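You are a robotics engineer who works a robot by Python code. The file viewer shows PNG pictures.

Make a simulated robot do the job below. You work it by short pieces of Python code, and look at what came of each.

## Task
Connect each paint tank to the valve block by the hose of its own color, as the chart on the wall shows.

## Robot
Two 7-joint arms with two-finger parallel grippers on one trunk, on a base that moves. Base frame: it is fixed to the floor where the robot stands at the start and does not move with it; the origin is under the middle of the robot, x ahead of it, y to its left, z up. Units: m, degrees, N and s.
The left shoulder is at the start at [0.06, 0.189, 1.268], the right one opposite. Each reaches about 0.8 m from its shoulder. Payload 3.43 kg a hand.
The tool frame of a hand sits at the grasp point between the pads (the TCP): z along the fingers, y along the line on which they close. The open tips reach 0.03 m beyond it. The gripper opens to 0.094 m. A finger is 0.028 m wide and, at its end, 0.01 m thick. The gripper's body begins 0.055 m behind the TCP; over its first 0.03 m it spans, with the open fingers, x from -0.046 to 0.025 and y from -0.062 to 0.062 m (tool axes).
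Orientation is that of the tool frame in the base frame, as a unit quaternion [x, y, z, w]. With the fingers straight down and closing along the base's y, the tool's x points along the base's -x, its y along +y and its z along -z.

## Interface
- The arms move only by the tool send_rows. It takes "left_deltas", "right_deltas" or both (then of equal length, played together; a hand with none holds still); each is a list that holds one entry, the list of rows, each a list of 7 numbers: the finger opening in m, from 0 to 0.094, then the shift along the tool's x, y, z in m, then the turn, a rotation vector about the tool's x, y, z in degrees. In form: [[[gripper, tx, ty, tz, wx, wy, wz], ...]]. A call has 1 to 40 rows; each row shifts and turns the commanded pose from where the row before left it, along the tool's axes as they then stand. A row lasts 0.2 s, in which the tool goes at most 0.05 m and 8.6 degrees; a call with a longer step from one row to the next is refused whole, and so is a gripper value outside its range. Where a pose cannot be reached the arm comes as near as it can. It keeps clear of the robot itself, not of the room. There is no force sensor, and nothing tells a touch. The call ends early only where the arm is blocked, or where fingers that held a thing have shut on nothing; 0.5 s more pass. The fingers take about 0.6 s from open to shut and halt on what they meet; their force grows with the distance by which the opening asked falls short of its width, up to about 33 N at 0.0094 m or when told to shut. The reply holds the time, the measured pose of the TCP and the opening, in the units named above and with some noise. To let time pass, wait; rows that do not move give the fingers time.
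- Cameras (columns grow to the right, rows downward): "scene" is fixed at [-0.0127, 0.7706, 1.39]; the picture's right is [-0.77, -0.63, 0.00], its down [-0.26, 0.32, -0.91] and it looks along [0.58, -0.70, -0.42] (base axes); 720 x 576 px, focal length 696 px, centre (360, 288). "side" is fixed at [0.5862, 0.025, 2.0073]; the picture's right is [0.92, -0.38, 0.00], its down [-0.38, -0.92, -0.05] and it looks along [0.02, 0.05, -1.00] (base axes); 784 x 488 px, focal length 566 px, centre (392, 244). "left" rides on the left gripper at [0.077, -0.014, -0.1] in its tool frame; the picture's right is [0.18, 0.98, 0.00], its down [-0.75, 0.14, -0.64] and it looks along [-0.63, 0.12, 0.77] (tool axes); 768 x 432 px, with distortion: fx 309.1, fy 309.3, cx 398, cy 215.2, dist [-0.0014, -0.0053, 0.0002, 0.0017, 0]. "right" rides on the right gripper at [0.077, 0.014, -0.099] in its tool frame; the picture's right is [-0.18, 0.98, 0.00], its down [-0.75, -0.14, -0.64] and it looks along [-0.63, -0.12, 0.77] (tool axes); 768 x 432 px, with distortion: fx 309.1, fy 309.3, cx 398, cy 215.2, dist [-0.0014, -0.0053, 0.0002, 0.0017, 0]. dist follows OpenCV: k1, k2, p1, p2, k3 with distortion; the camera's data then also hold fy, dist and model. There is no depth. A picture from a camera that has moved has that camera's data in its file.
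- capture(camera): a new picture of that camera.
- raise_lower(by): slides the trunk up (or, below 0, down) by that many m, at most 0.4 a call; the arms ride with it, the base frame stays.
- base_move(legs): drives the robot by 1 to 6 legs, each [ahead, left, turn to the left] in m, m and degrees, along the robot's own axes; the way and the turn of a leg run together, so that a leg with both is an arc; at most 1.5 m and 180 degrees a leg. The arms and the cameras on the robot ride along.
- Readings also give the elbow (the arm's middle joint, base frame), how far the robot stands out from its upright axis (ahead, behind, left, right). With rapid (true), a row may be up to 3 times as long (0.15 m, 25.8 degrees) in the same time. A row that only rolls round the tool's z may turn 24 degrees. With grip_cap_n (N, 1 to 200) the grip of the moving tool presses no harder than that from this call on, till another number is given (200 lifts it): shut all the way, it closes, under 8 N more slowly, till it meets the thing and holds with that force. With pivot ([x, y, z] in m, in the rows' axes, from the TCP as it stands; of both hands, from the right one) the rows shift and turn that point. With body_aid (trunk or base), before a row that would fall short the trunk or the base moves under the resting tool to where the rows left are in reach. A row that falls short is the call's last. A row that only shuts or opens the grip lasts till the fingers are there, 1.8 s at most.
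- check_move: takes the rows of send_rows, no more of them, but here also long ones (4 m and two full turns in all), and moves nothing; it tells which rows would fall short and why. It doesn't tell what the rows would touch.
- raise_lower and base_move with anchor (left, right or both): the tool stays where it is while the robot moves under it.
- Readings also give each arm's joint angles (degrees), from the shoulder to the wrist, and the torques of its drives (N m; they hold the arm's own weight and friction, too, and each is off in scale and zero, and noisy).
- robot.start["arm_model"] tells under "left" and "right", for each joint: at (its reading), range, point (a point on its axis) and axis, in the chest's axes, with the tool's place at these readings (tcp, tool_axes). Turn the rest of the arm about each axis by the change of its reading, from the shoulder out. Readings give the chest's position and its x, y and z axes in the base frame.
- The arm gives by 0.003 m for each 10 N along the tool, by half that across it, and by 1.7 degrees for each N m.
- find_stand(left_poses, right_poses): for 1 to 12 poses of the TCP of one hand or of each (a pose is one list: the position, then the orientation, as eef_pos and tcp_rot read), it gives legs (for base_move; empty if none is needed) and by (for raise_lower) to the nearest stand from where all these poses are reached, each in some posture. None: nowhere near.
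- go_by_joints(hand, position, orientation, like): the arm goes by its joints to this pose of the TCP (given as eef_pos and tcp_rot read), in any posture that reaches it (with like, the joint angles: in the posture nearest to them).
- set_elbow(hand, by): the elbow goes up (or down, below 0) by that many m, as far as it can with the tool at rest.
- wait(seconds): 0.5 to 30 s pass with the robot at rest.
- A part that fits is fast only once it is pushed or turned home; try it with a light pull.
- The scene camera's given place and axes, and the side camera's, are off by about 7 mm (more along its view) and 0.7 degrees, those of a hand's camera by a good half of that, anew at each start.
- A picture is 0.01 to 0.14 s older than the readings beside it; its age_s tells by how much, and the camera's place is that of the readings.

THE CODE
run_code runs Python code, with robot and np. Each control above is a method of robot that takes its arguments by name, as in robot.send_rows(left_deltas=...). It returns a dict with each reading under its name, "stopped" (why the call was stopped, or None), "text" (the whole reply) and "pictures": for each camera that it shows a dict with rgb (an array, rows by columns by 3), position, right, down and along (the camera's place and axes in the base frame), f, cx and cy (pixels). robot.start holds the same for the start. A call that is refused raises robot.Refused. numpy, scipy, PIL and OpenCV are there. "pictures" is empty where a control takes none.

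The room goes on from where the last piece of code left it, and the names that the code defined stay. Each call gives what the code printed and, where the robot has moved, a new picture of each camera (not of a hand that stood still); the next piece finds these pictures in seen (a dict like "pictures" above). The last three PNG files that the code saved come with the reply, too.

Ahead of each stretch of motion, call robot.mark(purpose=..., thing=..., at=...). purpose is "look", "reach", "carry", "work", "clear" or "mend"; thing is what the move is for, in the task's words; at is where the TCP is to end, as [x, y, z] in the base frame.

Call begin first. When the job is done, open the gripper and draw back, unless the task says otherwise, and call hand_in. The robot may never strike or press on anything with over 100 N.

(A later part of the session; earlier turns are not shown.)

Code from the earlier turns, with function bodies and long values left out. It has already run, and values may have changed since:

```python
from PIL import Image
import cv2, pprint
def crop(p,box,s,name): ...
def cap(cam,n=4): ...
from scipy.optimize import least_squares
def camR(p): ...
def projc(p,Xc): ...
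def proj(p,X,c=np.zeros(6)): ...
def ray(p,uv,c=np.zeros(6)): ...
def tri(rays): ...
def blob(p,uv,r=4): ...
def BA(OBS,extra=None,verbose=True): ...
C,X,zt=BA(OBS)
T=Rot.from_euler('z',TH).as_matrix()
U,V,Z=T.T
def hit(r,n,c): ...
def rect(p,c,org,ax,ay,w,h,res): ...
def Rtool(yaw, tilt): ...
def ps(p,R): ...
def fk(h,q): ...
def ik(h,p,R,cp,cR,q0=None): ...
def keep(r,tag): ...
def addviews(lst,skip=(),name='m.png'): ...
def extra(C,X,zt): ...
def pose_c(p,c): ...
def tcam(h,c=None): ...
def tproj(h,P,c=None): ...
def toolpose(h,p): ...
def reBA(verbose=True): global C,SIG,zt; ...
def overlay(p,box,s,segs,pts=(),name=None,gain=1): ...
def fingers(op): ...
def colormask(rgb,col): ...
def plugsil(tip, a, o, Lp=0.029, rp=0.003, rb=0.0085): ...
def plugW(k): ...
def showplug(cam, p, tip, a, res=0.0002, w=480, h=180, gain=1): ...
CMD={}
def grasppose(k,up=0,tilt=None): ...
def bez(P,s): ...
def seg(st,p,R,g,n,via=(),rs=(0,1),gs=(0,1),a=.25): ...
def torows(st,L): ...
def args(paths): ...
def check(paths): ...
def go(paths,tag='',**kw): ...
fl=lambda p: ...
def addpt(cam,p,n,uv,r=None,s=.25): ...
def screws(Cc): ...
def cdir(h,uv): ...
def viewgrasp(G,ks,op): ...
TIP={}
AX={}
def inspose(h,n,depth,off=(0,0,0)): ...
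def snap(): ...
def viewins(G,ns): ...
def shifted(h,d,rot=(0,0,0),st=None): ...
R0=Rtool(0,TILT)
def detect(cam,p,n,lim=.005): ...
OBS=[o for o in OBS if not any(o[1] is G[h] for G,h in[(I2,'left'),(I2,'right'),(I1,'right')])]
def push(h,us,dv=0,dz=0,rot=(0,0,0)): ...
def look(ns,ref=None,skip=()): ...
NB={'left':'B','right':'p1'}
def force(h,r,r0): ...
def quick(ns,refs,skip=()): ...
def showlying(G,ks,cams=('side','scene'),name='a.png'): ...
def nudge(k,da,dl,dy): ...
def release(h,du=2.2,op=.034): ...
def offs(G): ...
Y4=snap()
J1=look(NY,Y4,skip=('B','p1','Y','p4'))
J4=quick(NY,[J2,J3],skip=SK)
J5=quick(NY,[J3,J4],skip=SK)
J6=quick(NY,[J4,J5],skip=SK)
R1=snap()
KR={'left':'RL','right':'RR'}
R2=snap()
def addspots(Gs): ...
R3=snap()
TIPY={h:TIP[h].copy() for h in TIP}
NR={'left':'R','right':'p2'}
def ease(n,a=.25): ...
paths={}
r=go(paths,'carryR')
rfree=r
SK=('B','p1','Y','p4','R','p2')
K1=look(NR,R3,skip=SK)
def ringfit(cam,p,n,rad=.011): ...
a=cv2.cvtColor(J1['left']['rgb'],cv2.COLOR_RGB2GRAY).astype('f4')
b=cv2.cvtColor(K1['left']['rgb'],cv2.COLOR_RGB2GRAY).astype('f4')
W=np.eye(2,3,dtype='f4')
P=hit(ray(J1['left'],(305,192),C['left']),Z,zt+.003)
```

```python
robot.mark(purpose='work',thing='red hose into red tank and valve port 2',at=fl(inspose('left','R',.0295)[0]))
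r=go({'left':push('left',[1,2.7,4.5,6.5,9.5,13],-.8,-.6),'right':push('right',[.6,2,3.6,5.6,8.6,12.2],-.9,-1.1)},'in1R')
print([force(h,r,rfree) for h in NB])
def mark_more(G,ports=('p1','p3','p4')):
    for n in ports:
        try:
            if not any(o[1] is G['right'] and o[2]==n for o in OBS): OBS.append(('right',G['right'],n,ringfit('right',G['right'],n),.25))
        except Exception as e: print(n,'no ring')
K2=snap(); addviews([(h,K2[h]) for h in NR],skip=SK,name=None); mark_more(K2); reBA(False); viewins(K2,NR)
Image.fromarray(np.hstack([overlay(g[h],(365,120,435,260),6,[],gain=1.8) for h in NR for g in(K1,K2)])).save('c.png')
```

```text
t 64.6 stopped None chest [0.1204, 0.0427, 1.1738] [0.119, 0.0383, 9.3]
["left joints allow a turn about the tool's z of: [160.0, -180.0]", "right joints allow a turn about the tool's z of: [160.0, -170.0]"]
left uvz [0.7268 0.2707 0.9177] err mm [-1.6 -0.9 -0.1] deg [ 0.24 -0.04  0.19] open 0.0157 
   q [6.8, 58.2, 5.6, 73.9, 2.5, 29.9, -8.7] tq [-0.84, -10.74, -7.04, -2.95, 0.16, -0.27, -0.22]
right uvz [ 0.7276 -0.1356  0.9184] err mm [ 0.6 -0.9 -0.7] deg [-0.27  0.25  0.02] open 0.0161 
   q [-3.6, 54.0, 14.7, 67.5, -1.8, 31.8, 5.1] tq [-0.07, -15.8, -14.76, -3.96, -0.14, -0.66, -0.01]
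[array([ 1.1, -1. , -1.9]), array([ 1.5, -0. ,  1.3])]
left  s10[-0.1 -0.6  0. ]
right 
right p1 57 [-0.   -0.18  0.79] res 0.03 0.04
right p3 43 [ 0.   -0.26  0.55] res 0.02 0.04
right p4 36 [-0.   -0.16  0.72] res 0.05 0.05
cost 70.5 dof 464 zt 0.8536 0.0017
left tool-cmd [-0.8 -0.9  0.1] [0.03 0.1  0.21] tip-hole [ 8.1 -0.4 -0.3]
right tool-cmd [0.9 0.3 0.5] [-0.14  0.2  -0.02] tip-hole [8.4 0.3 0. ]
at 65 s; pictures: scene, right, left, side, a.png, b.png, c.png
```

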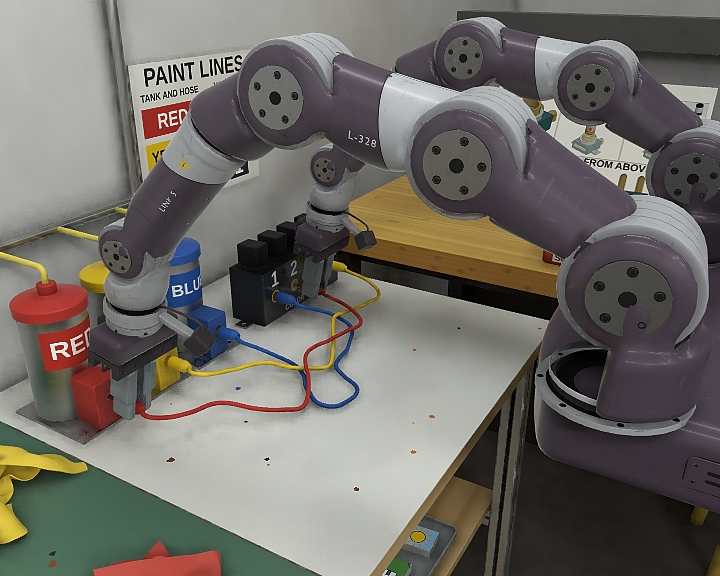

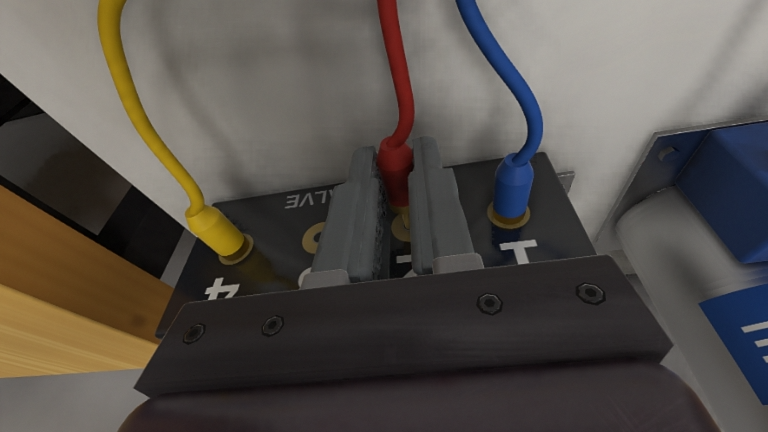

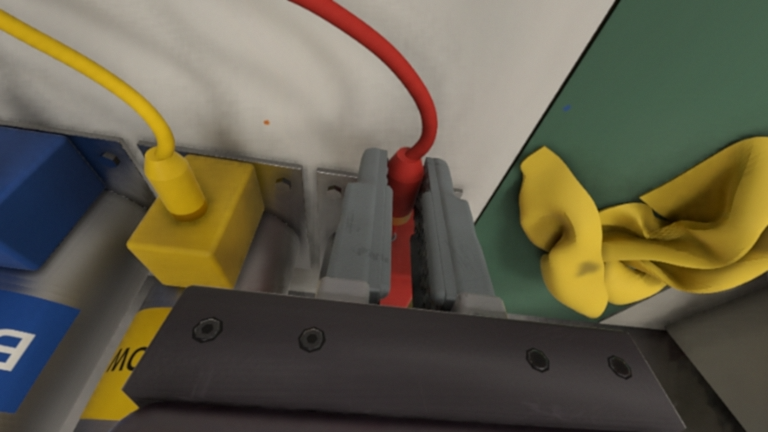

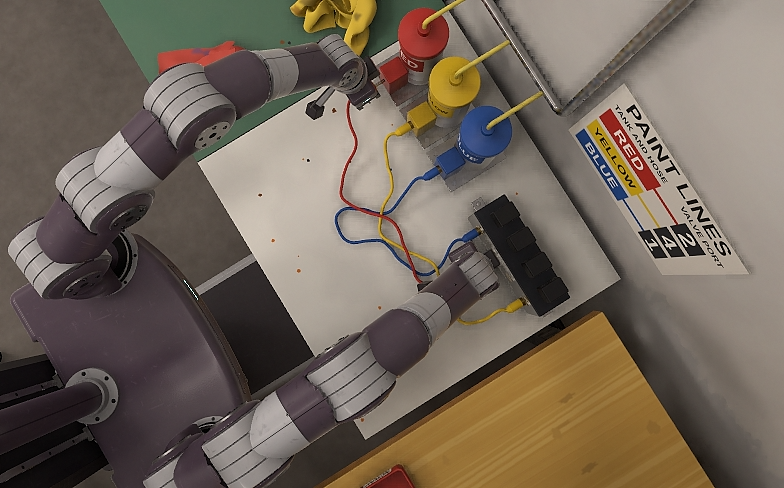

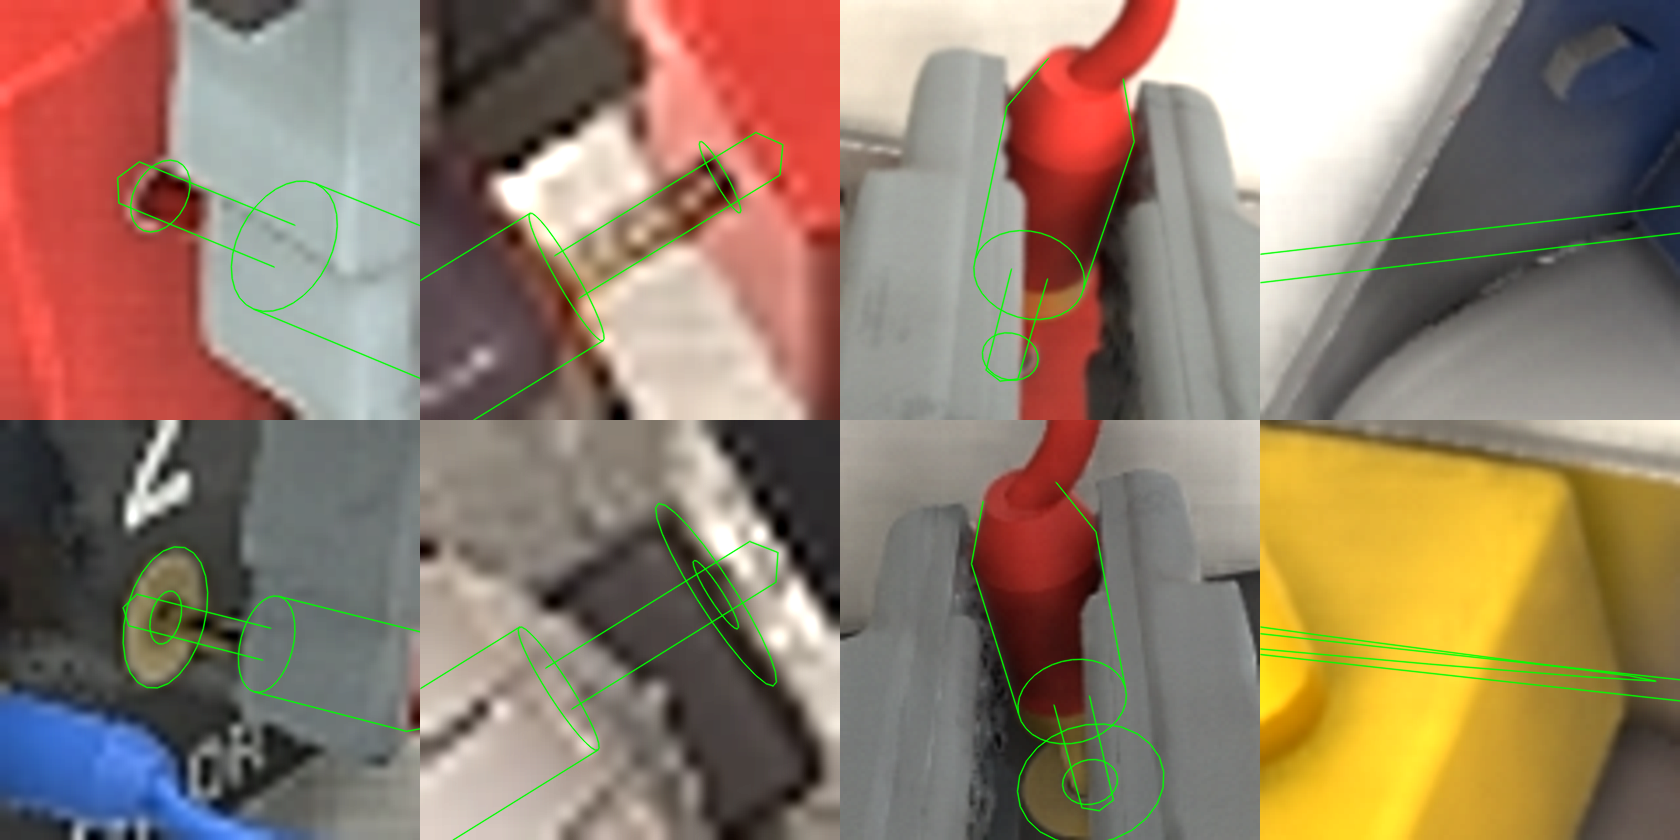

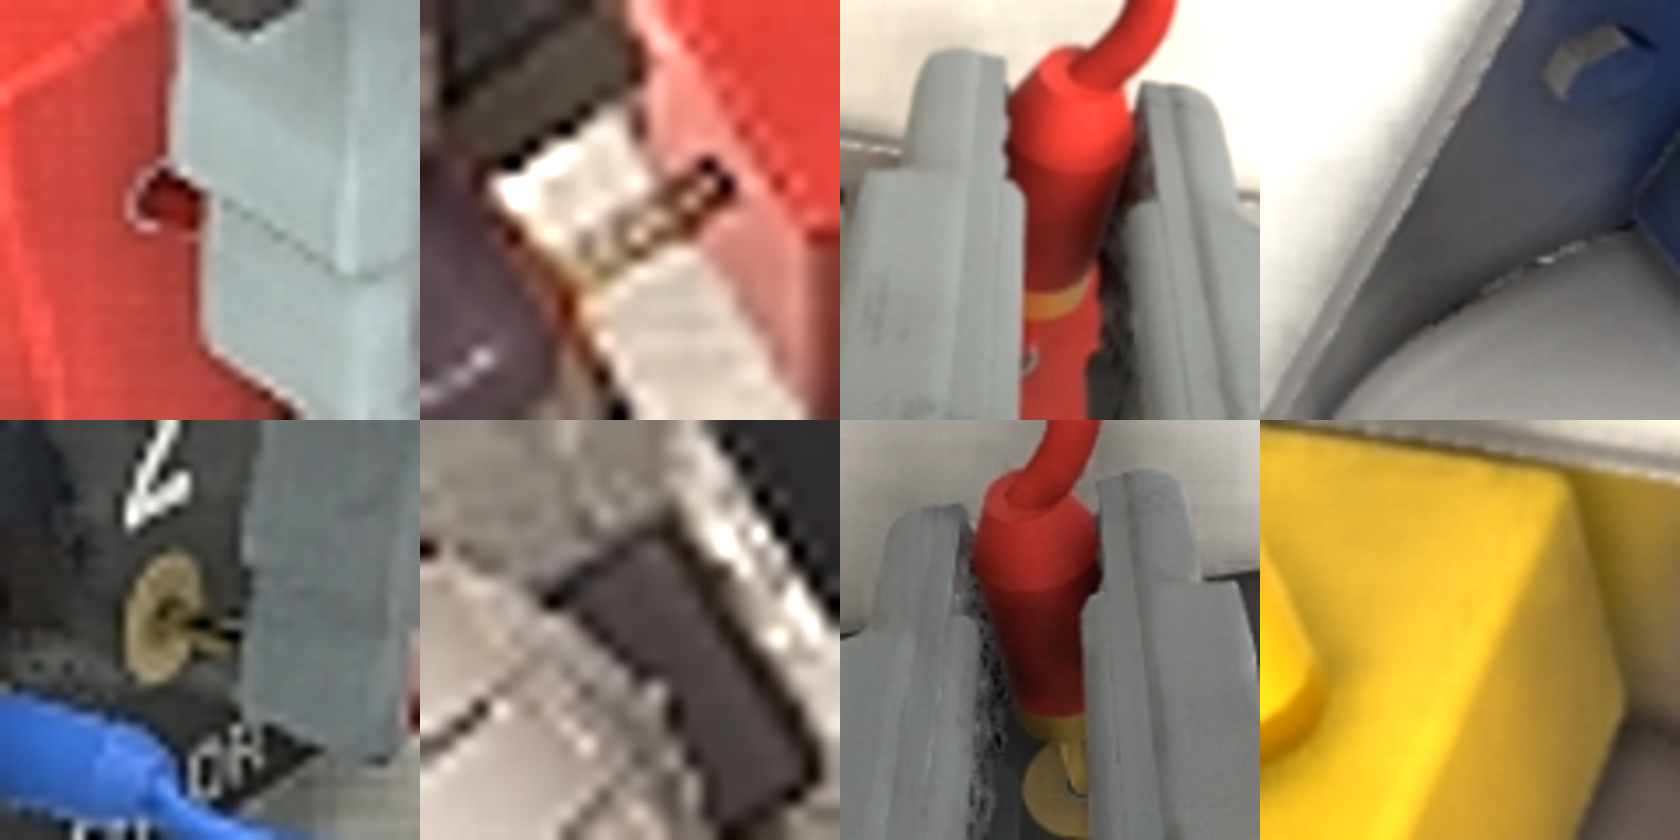

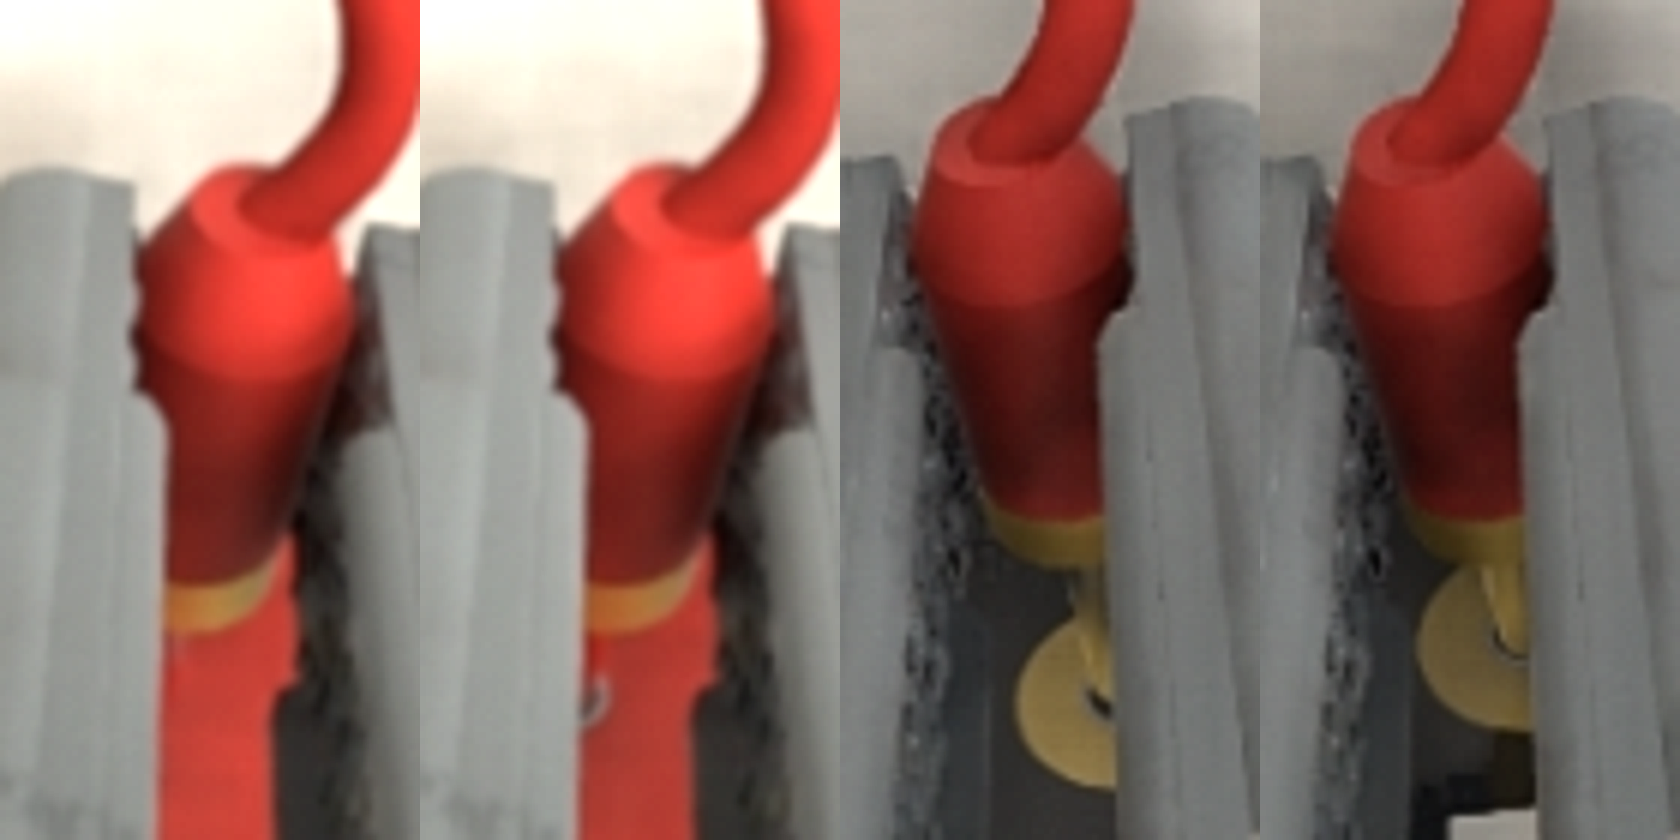

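```python
fr=np.array([.15,.32,.49,.64,.77,.87,.95,1])
r=go({'left':push('left',fr*32.5,.1,.2),'right':push('right',fr*32.2,0,-.2)},'in2R')
print([force(h,r,rfree) for h in NB])
def quick2(refs):
    G=snap(); addviews([(h,G[h]) for h in NR],skip=SK,name=None); mark_more(G); reBA(False)
    for h,n in NR.items():
        for g in refs[-1:]+[G]:
            o,R=toolpose(h,g[h]); print(h,'tip-hole',np.round((o+R@TIP[h]-X[n])@T*1e3,1))
    Image.fromarray(np.vstack([np.hstack([overlay(g[h],(300,120,500,280),3,[],gain=2.2) for g in refs[-2:]+[G]]) for h in NR])).save('c.png')
    return G
K3=quick2([J4,K2])
```

```text
t 66.4 stopped None chest [0.1137, 0.0418, 1.1738] [0.1188, 0.0382, 9.3]
["left joints allow a turn about the tool's z of: [160.0, -180.0]", "right joints allow a turn about the tool's z of: [160.0, -170.0]"]
left uvz [0.7498 0.2718 0.9201] err mm [-11.1   0.1   2.1] deg [ 0.24  1.   -0.05] open 0.0157 
   q [6.4, 65.8, 1.7, 63.1, 1.7, 38.6, -7.7] tq [-1.25, -14.93, -12.57, -9.46, 0.46, -3.12, -0.21]
right uvz [ 0.75   -0.1361  0.9189] err mm [-9.3 -1.3  0. ] deg [-0.21  1.06  0.02] open 0.0161 
   q [-3.4, 61.9, 10.2, 57.8, -1.3, 39.3, 4.2] tq [0.5, -20.02, -23.99, -8.55, -0.33, -4.64, 0.03]
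[array([12.9, -0.7,  2.6]), array([19.9, -0.1, -1.2])]
left  s10[-0.  0.  0.]
right  p3[-0.  -0.5  0.4]
right p1 57 [ 0.   -0.69  0.37] res 0.02 0.04
right p4 44 [-0.   -0.13  0.39] res 0.01 0.04
cost 71.2 dof 472 zt 0.8536 0.0017
left tip-hole [ 8.1 -0.4 -0.3]
left tip-hole [29.7 -0.5 -0.5]
right tip-hole [ 8.4  0.3 -0. ]
right tip-hole [29.8  0.1 -0.5]
at 66 s; pictures: scene, right, left, side, c.png
```

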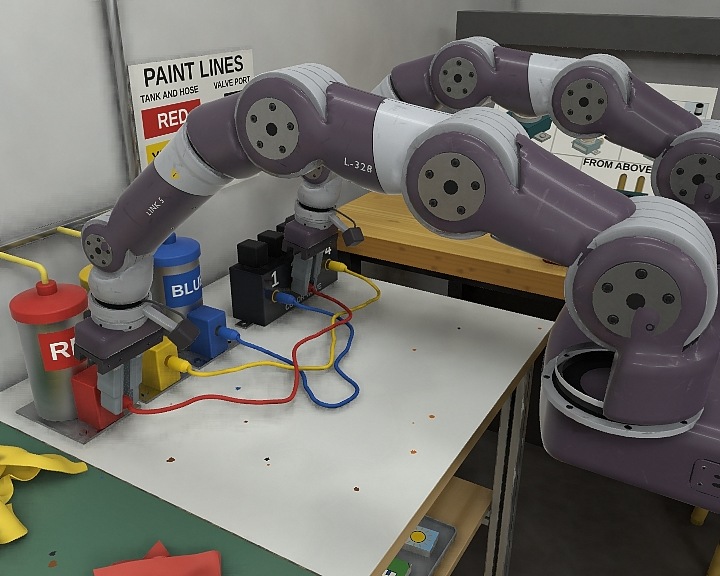

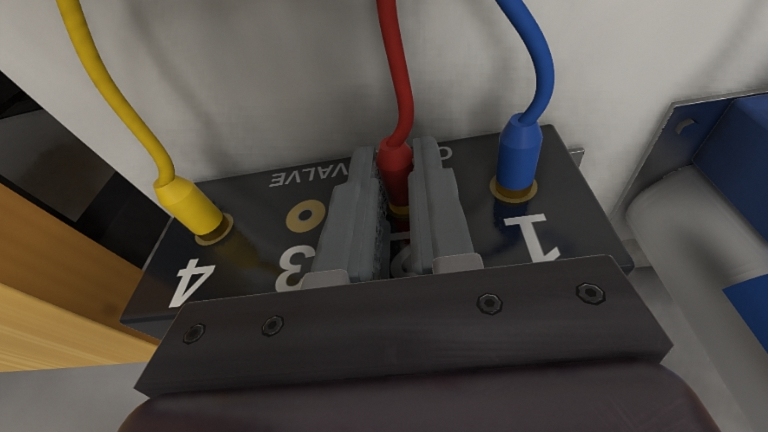

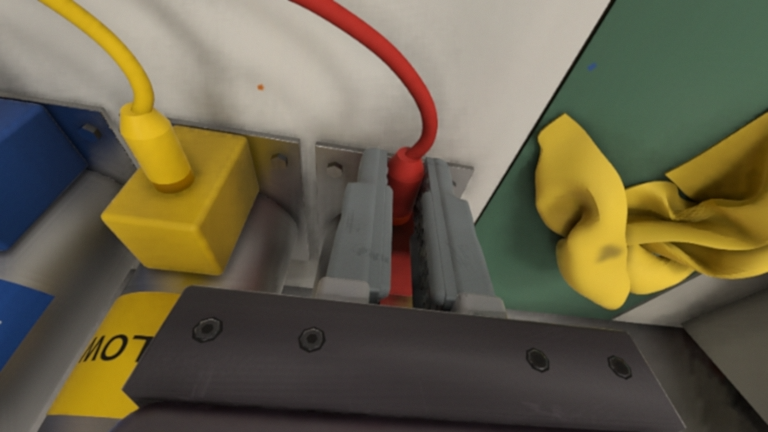

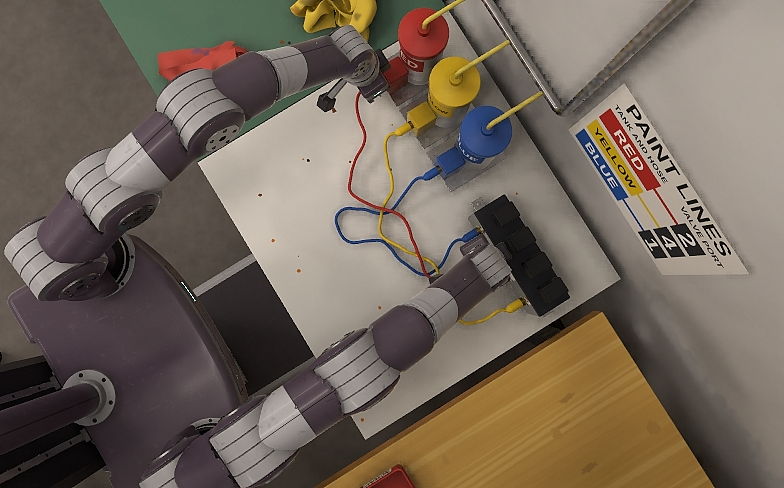

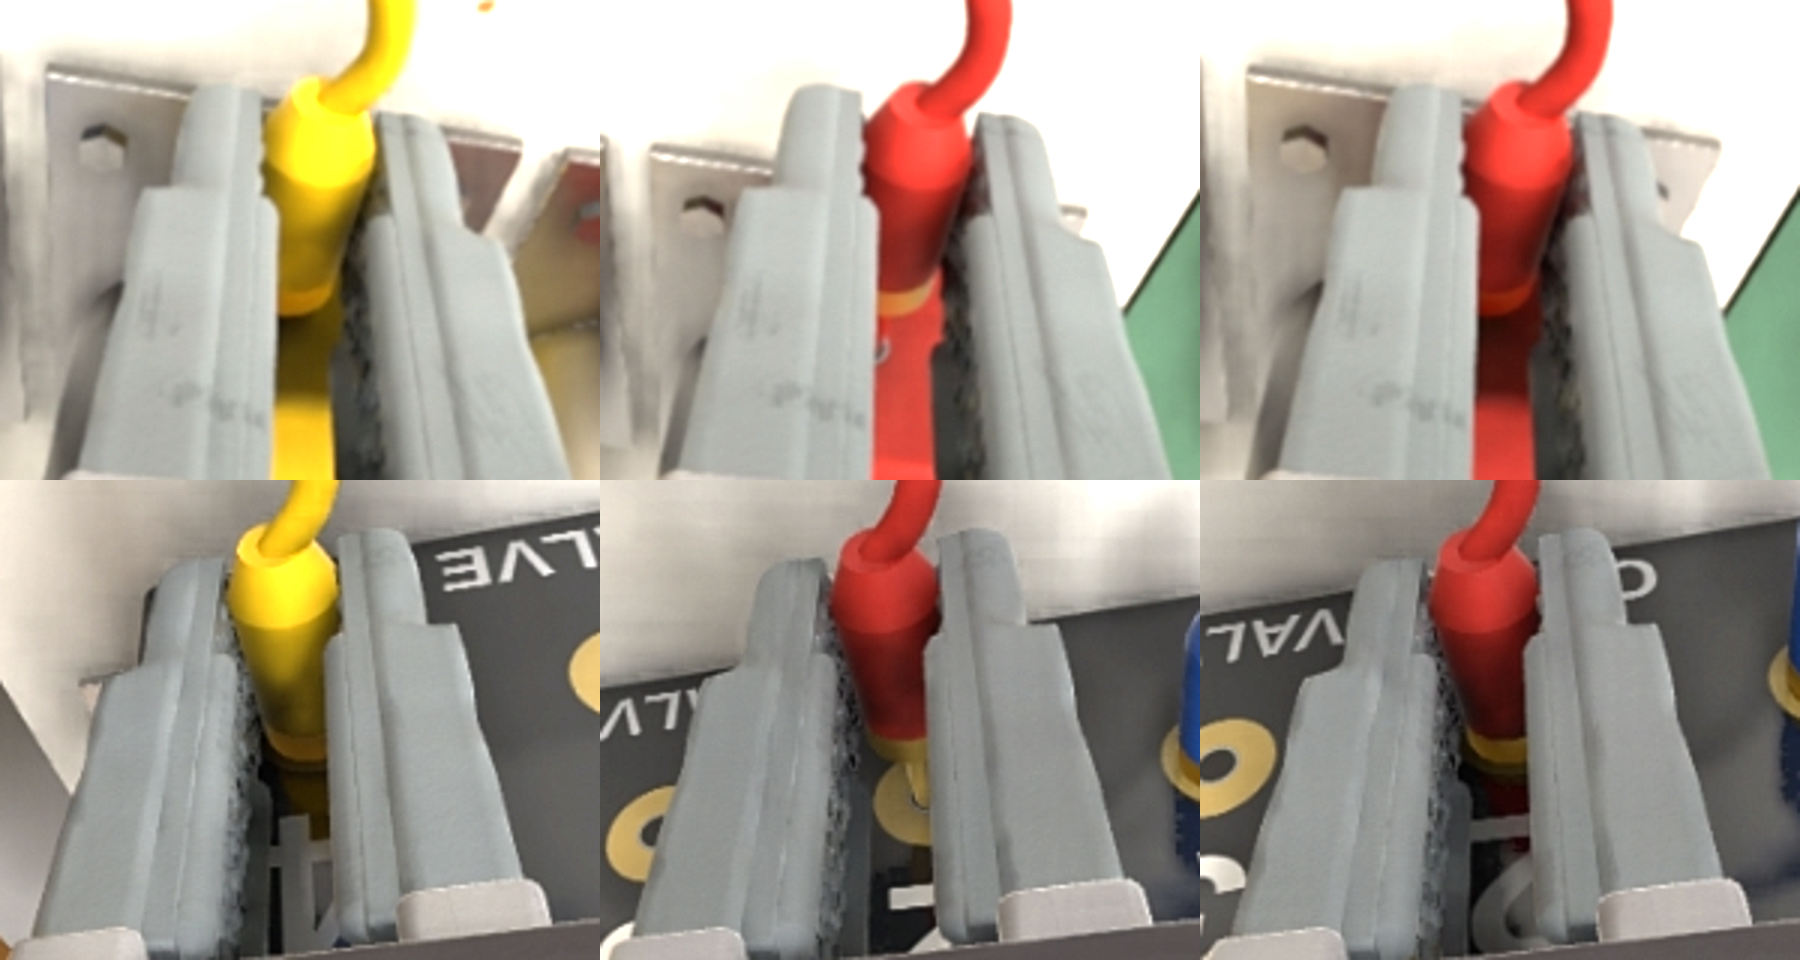

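```python
fr=np.array([.28,.56,.78,.92,1])
r=go({'left':push('left',-fr*13.4,0,0),'right':push('right',-fr*12.6,0,-.3)},'pullR')
print([force(h,r,rfree) for h in NB])
K4=quick2([K2,K3])
```

```text
t 67.7 stopped None chest [0.1226, 0.0421, 1.1736] [0.1194, 0.0383, 9.3]
["left joints allow a turn about the tool's z of: [160.0, -180.0]", "right joints allow a turn about the tool's z of: [160.0, -170.0]"]
left uvz [0.7477 0.2713 0.9188] err mm [ 0.2 -0.5  0.8] deg [ 0.26 -0.05  0.07] open 0.0157 
   q [6.6, 62.2, 3.5, 67.7, 2.1, 34.1, -8.1] tq [-0.95, -10.75, -6.6, -2.03, 0.15, 0.28, -0.24]
right uvz [ 0.7491 -0.1354  0.9191] err mm [ 2.4 -0.6  0.5] deg [-0.17  0.13  0.03] open 0.0161 
   q [-3.5, 58.4, 12.2, 61.7, -1.6, 35.6, 4.6] tq [0.3, -15.86, -13.78, -3.23, -0.03, 0.43, 0.0]
[array([-1.8, -1.4, -0.8]), array([-4.5, -0.6,  5. ])]
left  s10[-0.9 -0.5  0. ]
right  p3[-0.  -1.2 -1.2]
right p1 57 [-0.   -0.39 -1.06] res 0.08 0.09
right p4 43 [-0.   -1.41 -1.04] res 0.09 0.09
cost 73.2 dof 480 zt 0.8536 0.0017
left tip-hole [29.7 -0.5 -0.5]
left tip-hole [28.7  0.1  1.2]
right tip-hole [29.8  0.1 -0.5]
right tip-hole [29.6  0.1 -0.3]
at 68 s; pictures: scene, side, c.png
```

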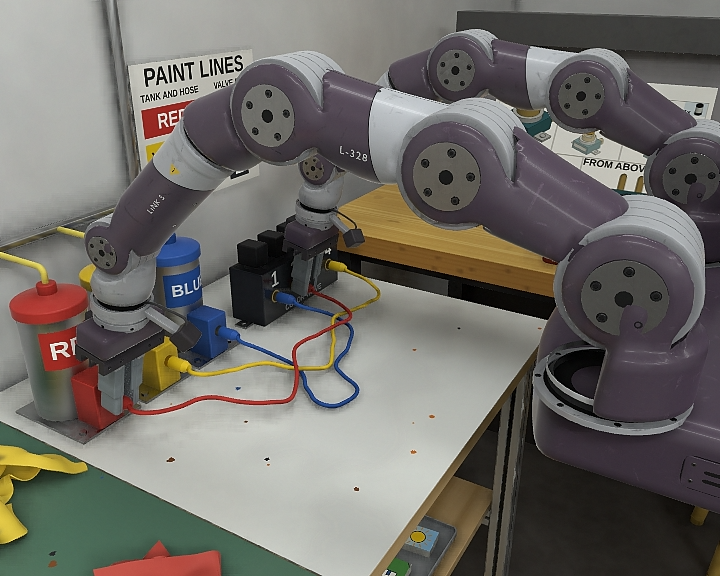

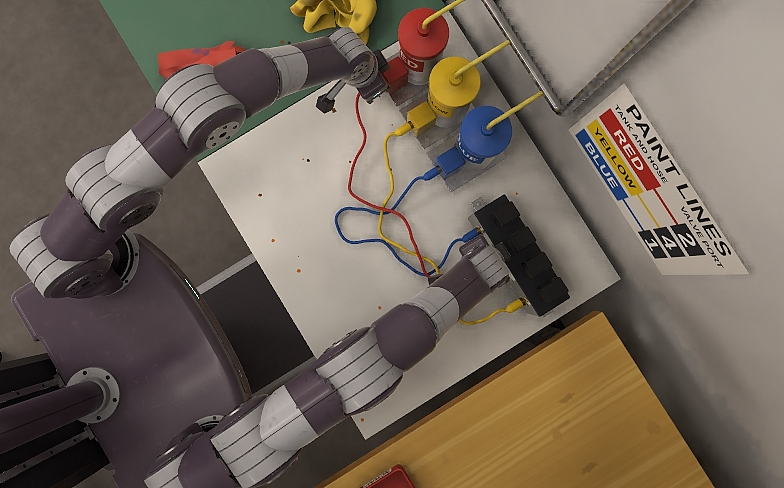

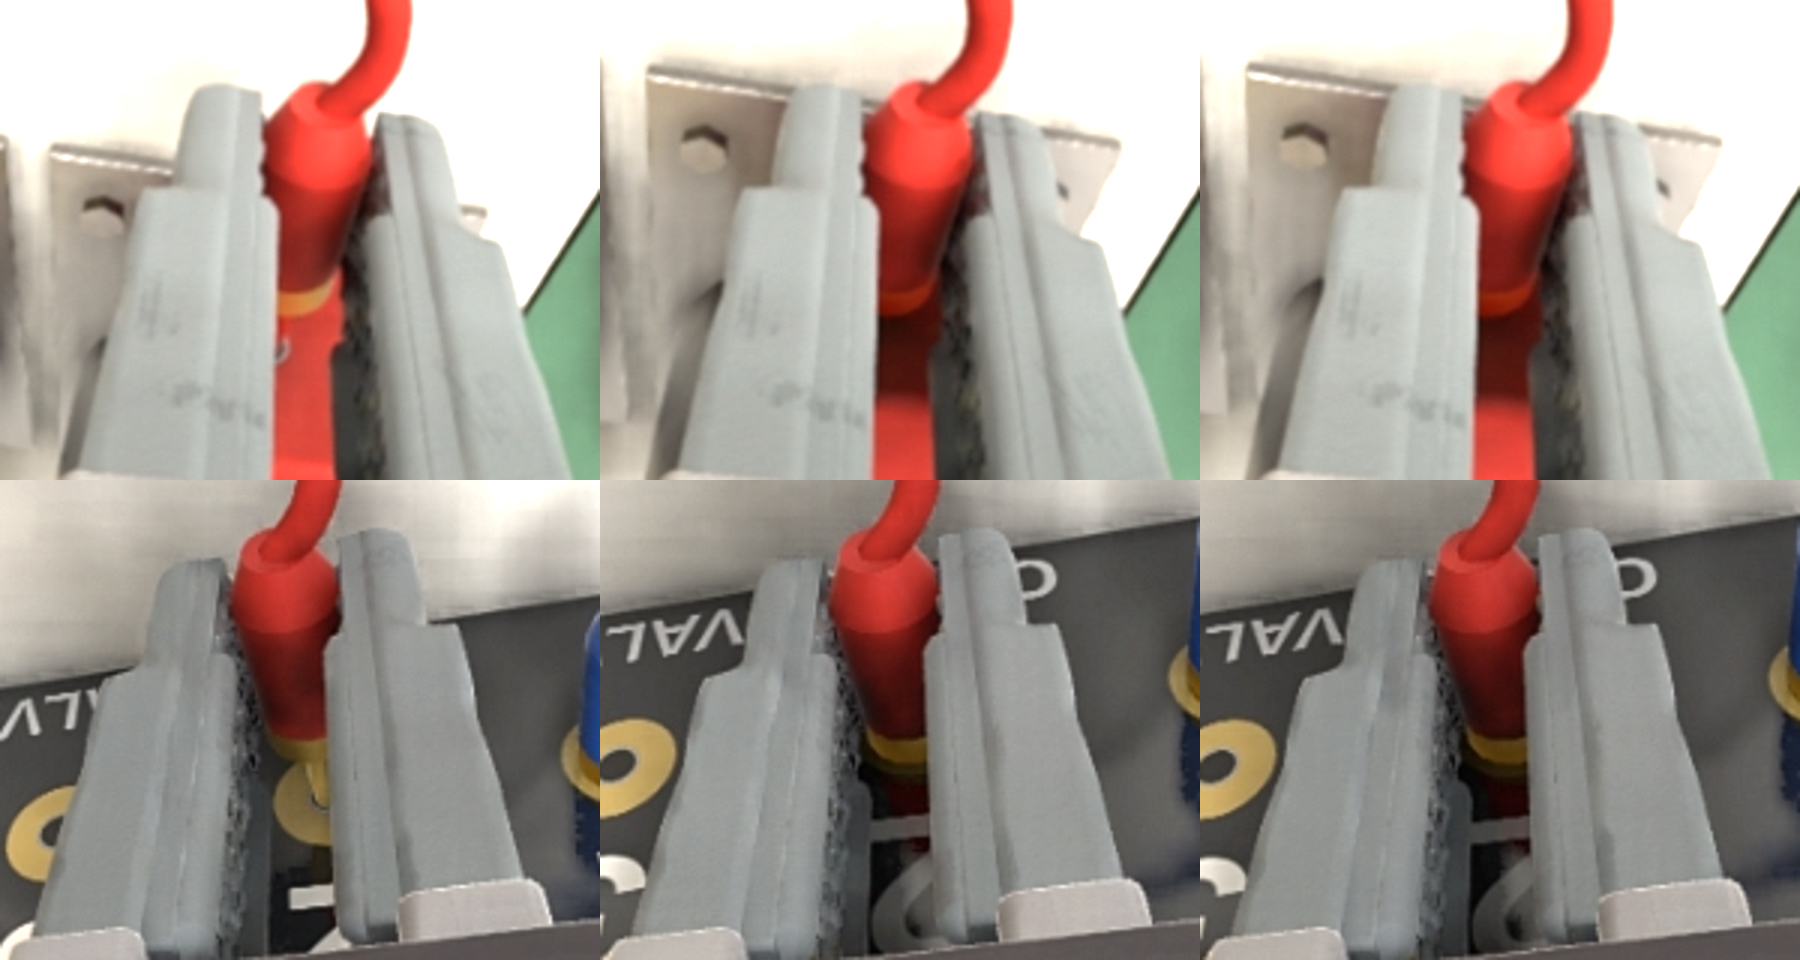

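```python
def sh(G1,G2,h,box):
    a,b=[cv2.cvtColor(G[h]['rgb'],cv2.COLOR_RGB2GRAY).astype('f4')[box[1]:box[3],box[0]:box[2]] for G in(G1,G2)]
    return cv2.findTransformECC(a,b,np.eye(2,3,dtype='f4'),cv2.MOTION_TRANSLATION)[1][:,2].round(2)
for nm,(a,b) in {'red':(K3,K4),'yellow':(J4,J5),'yellow6':(J4,J6)}.items():
    print(nm,[sh(a,b,'left',bx) for bx in[(148,165,202,202),(268,135,345,185),(195,250,240,280)]])
print('1 mm out would be',proj(K3['left'],X['Y']+U*.001,C['left'])-proj(K3['left'],X['Y'],C['left']))
```

```text
red [array([-0.82,  1.14], dtype=float32), array([-0.04, -0.78], dtype=float32), array([-0.1, -0.3], dtype=float32)]
yellow [array([-0.15,  0.72], dtype=float32), array([ 0.25, -0.62], dtype=float32), array([ 0.61, -0.72], dtype=float32)]
yellow6 [array([-0.39,  0.8 ], dtype=float32), array([ 0.01, -0.85], dtype=float32), array([ 0.34, -0.48], dtype=float32)]
1 mm out would be [[0.8057 1.4975]]
at 68 s; pictures: none, as the robot has not moved
```

```python
paths={}
for h,v in [('left',.27),('right',-.17)]:
    L=release(h,1.6); p=T@[.50,v,1.09]
    paths[h]=L+seg(L[-1],p,Rtool(0,6),.08,11,via=[L[-1][0]+Z*.10-U*.035],gs=(.2,.9),a=.3)
check(paths)
robot.mark(purpose='clear',thing='red hose',at=fl(paths['left'][-1][0]))
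r=go(paths,'relR')
F=snap()
# seated outlines drawn over the last pictures
rows=[]
for cam in ('scene','side'):
    t=[]
    for n in ('R','Y','B','p1','p2','p4'):
        p=F[cam]; hw=24 if cam=='scene' else 17; u,v=proj(p,X[n]-U*.016,C[cam])[0].astype(int)
        sg=[proj(p,l,C[cam]) for i,l in enumerate(plugsil(X[n]+U*.029,U,pose_c(p,C[cam])[0])) if i in(0,3,5)]
        t.append(np.vstack([overlay(p,(u-hw,v-hw,u+hw,v+hw),144/hw,s,gain=1.2) for s in([],sg)]))
    rows.append(np.hstack(t))
Image.fromarray(np.vstack(rows)).save('a.png')
crop(F['scene'],(0,30,420,450),3,'b.png')
```

```text
left_deltas 16 0.0446 0.79
right_deltas 16 0.0449 0.77
every row is in reach
t 71.5 stopped None chest [0.1195, 0.0428, 1.1748] [0.1191, 0.0383, 9.3]
["left joints allow a turn about the tool's z of: [160.0, -180.0]", "right joints allow a turn about the tool's z of: [170.0, -170.0]"]
left uvz [0.5007 0.2681 1.0886] err mm [ 0.7 -1.9 -1.4] deg [0.2  0.   0.13] open 0.0801 
   q [11.0, 5.8, 11.0, 122.0, 1.8, 35.2, -12.3] tq [-0.56, -5.15, -6.01, -3.42, 0.03, 0.0, -0.09]
right uvz [ 0.5028 -0.172   1.0897] err mm [ 2.8 -2.  -0.3] deg [ 0.21 -0.   -0.09] open 0.0803 
   q [1.0, -0.5, 21.0, 116.7, 0.5, 36.7, -1.4] tq [-0.34, -5.93, -9.83, -3.48, -0.08, -0.07, 0.04]
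at 72 s; pictures: scene, right, left, side, a.png, b.png
```

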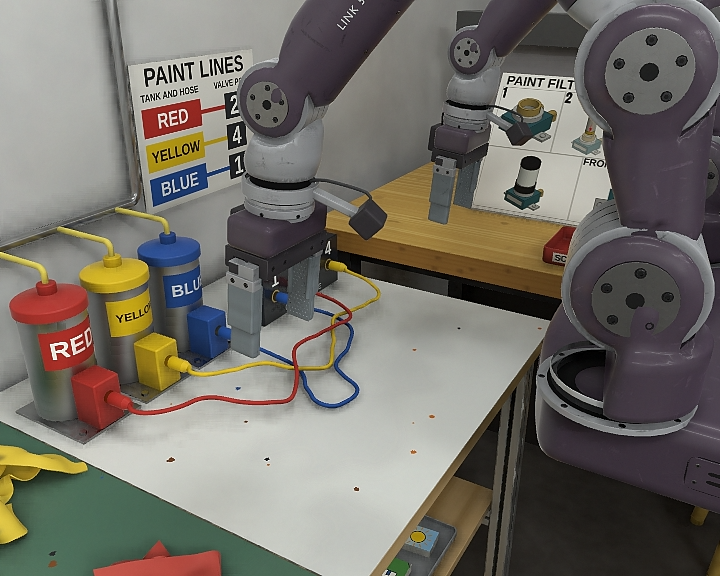

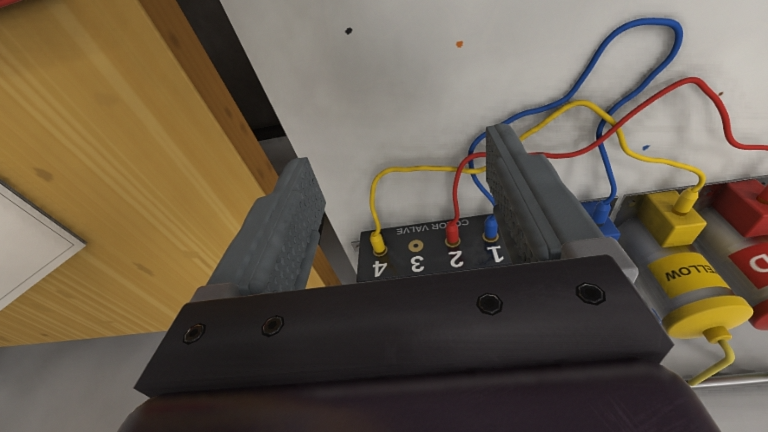

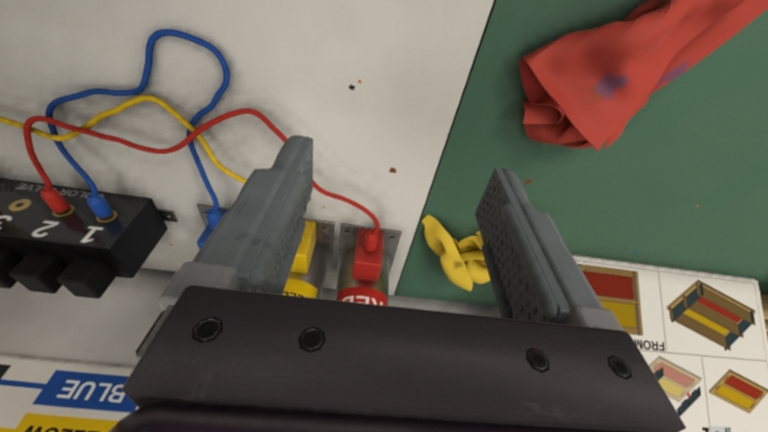

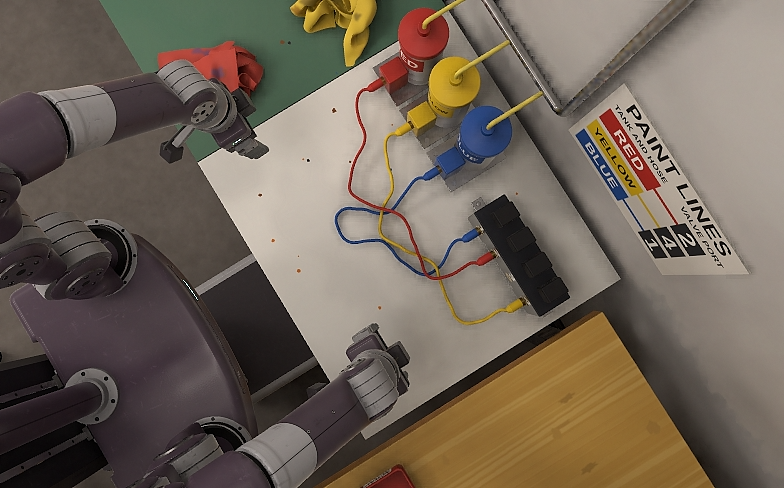

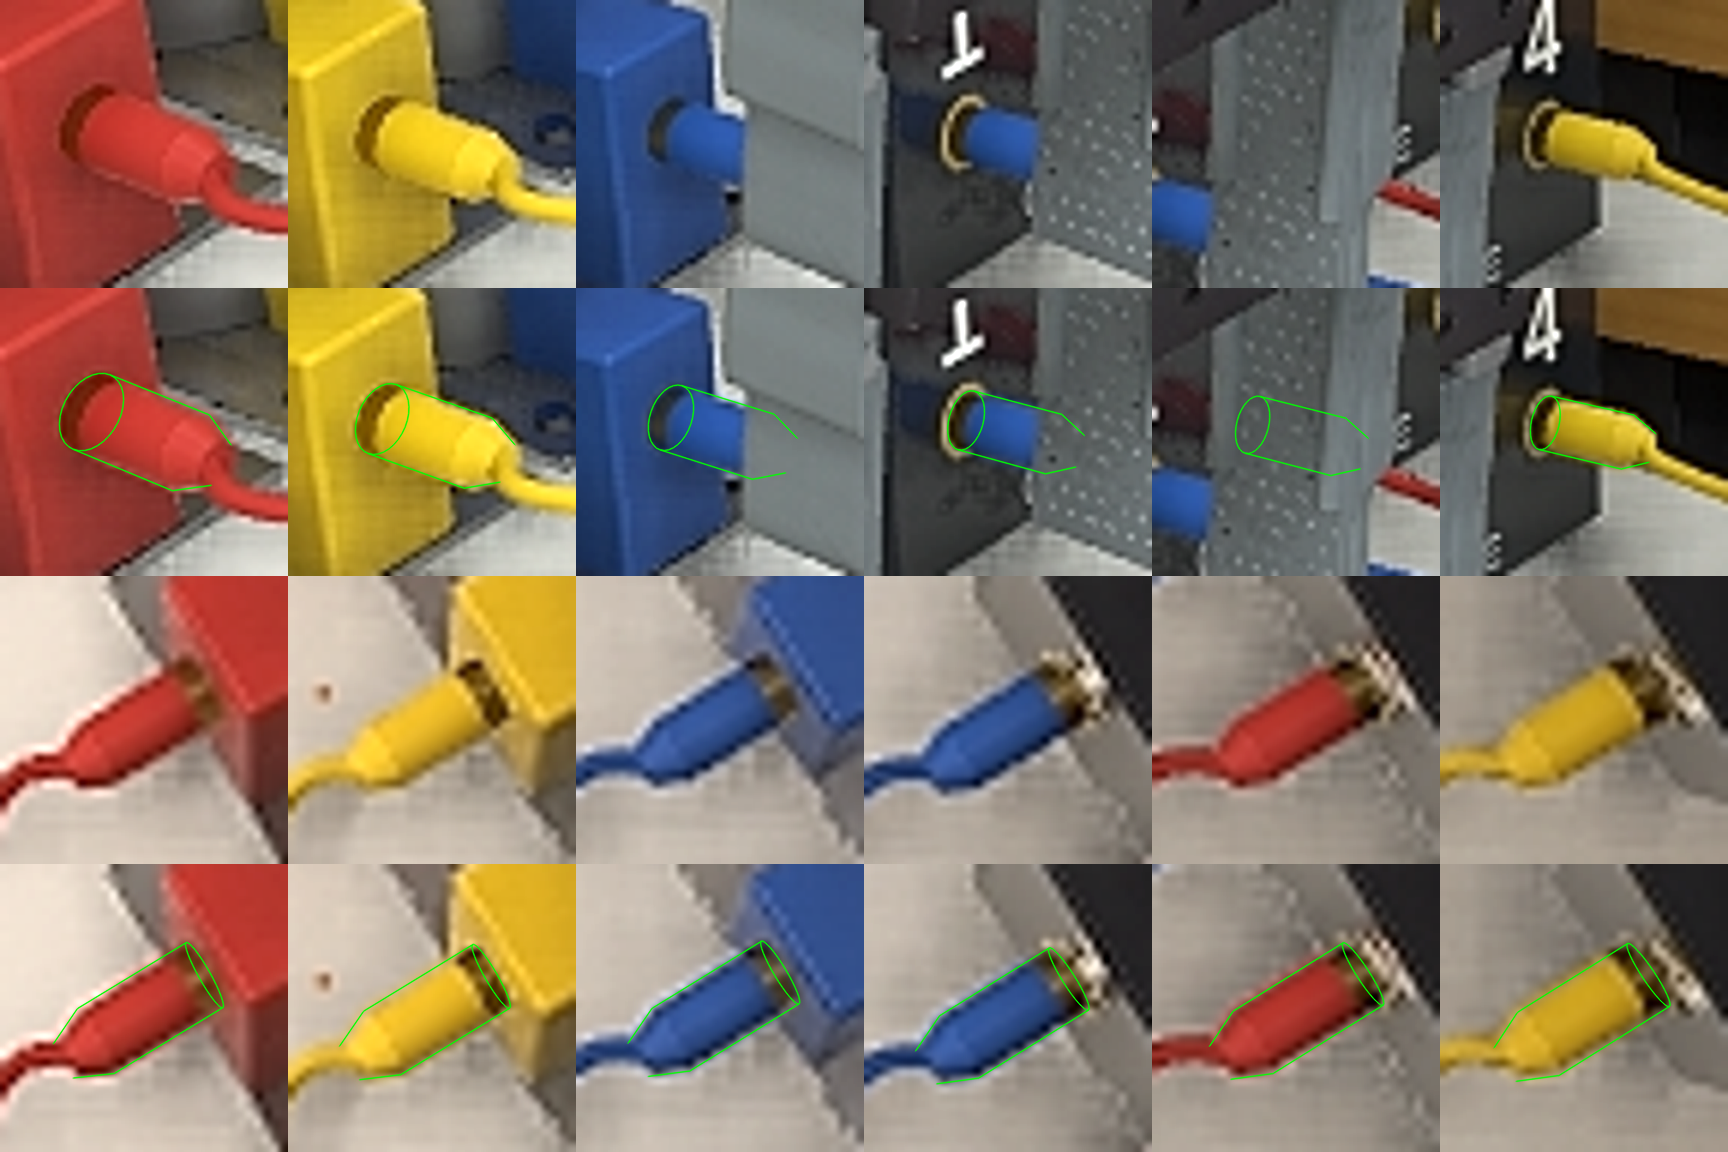

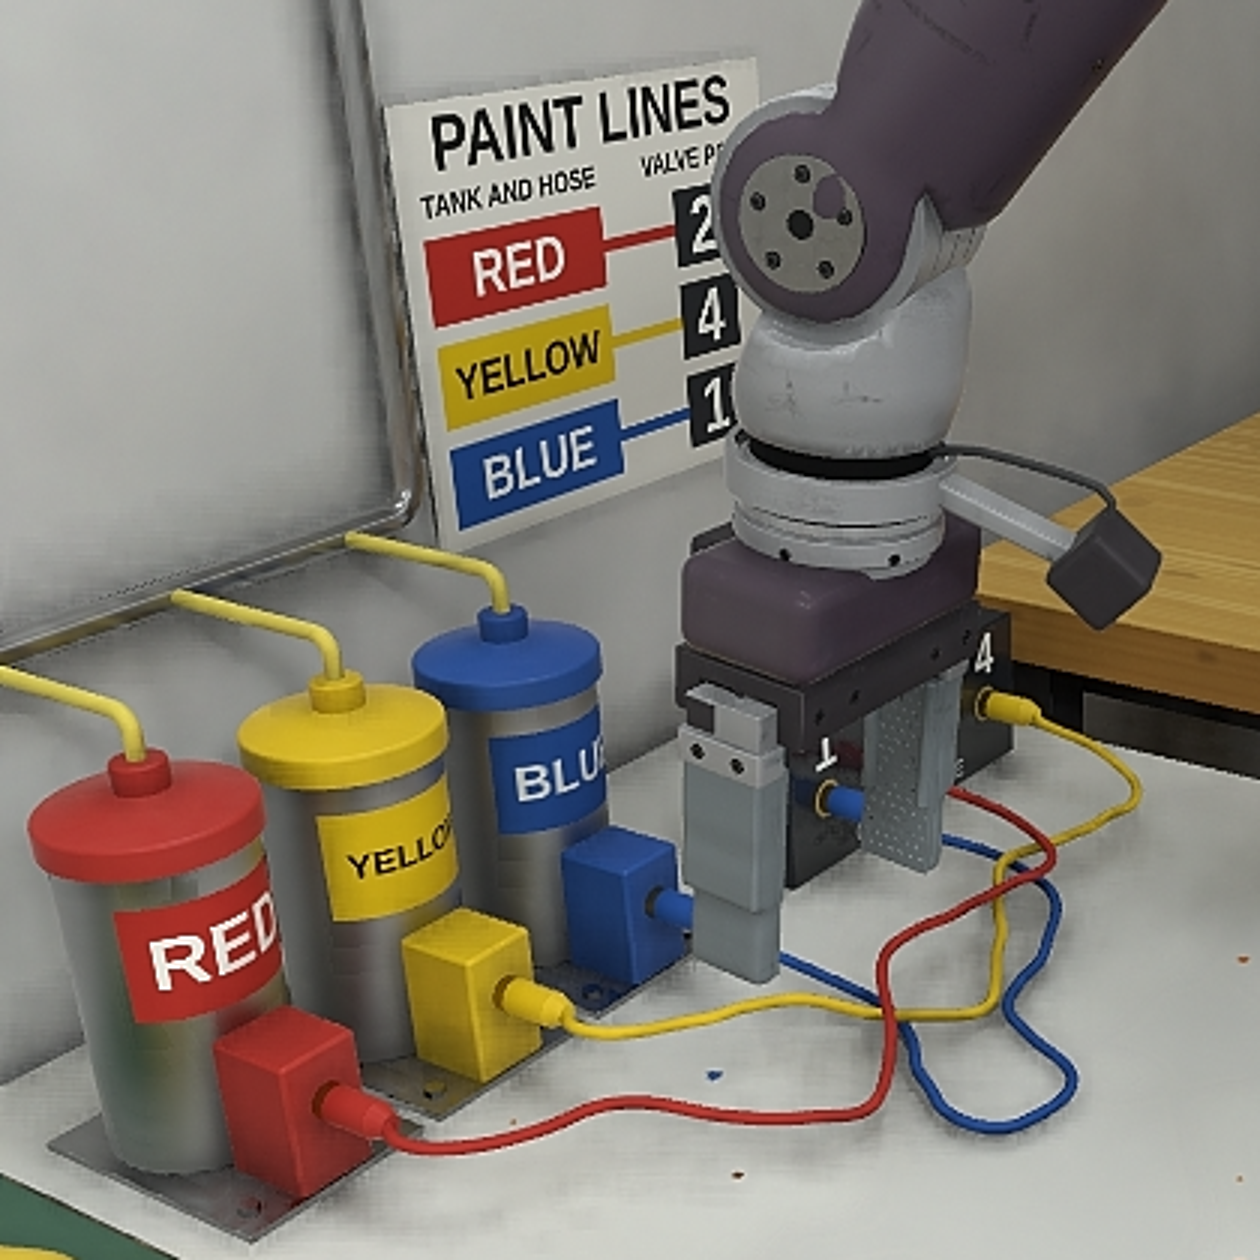

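Request:
hand_in()

```text
Handed in.
```

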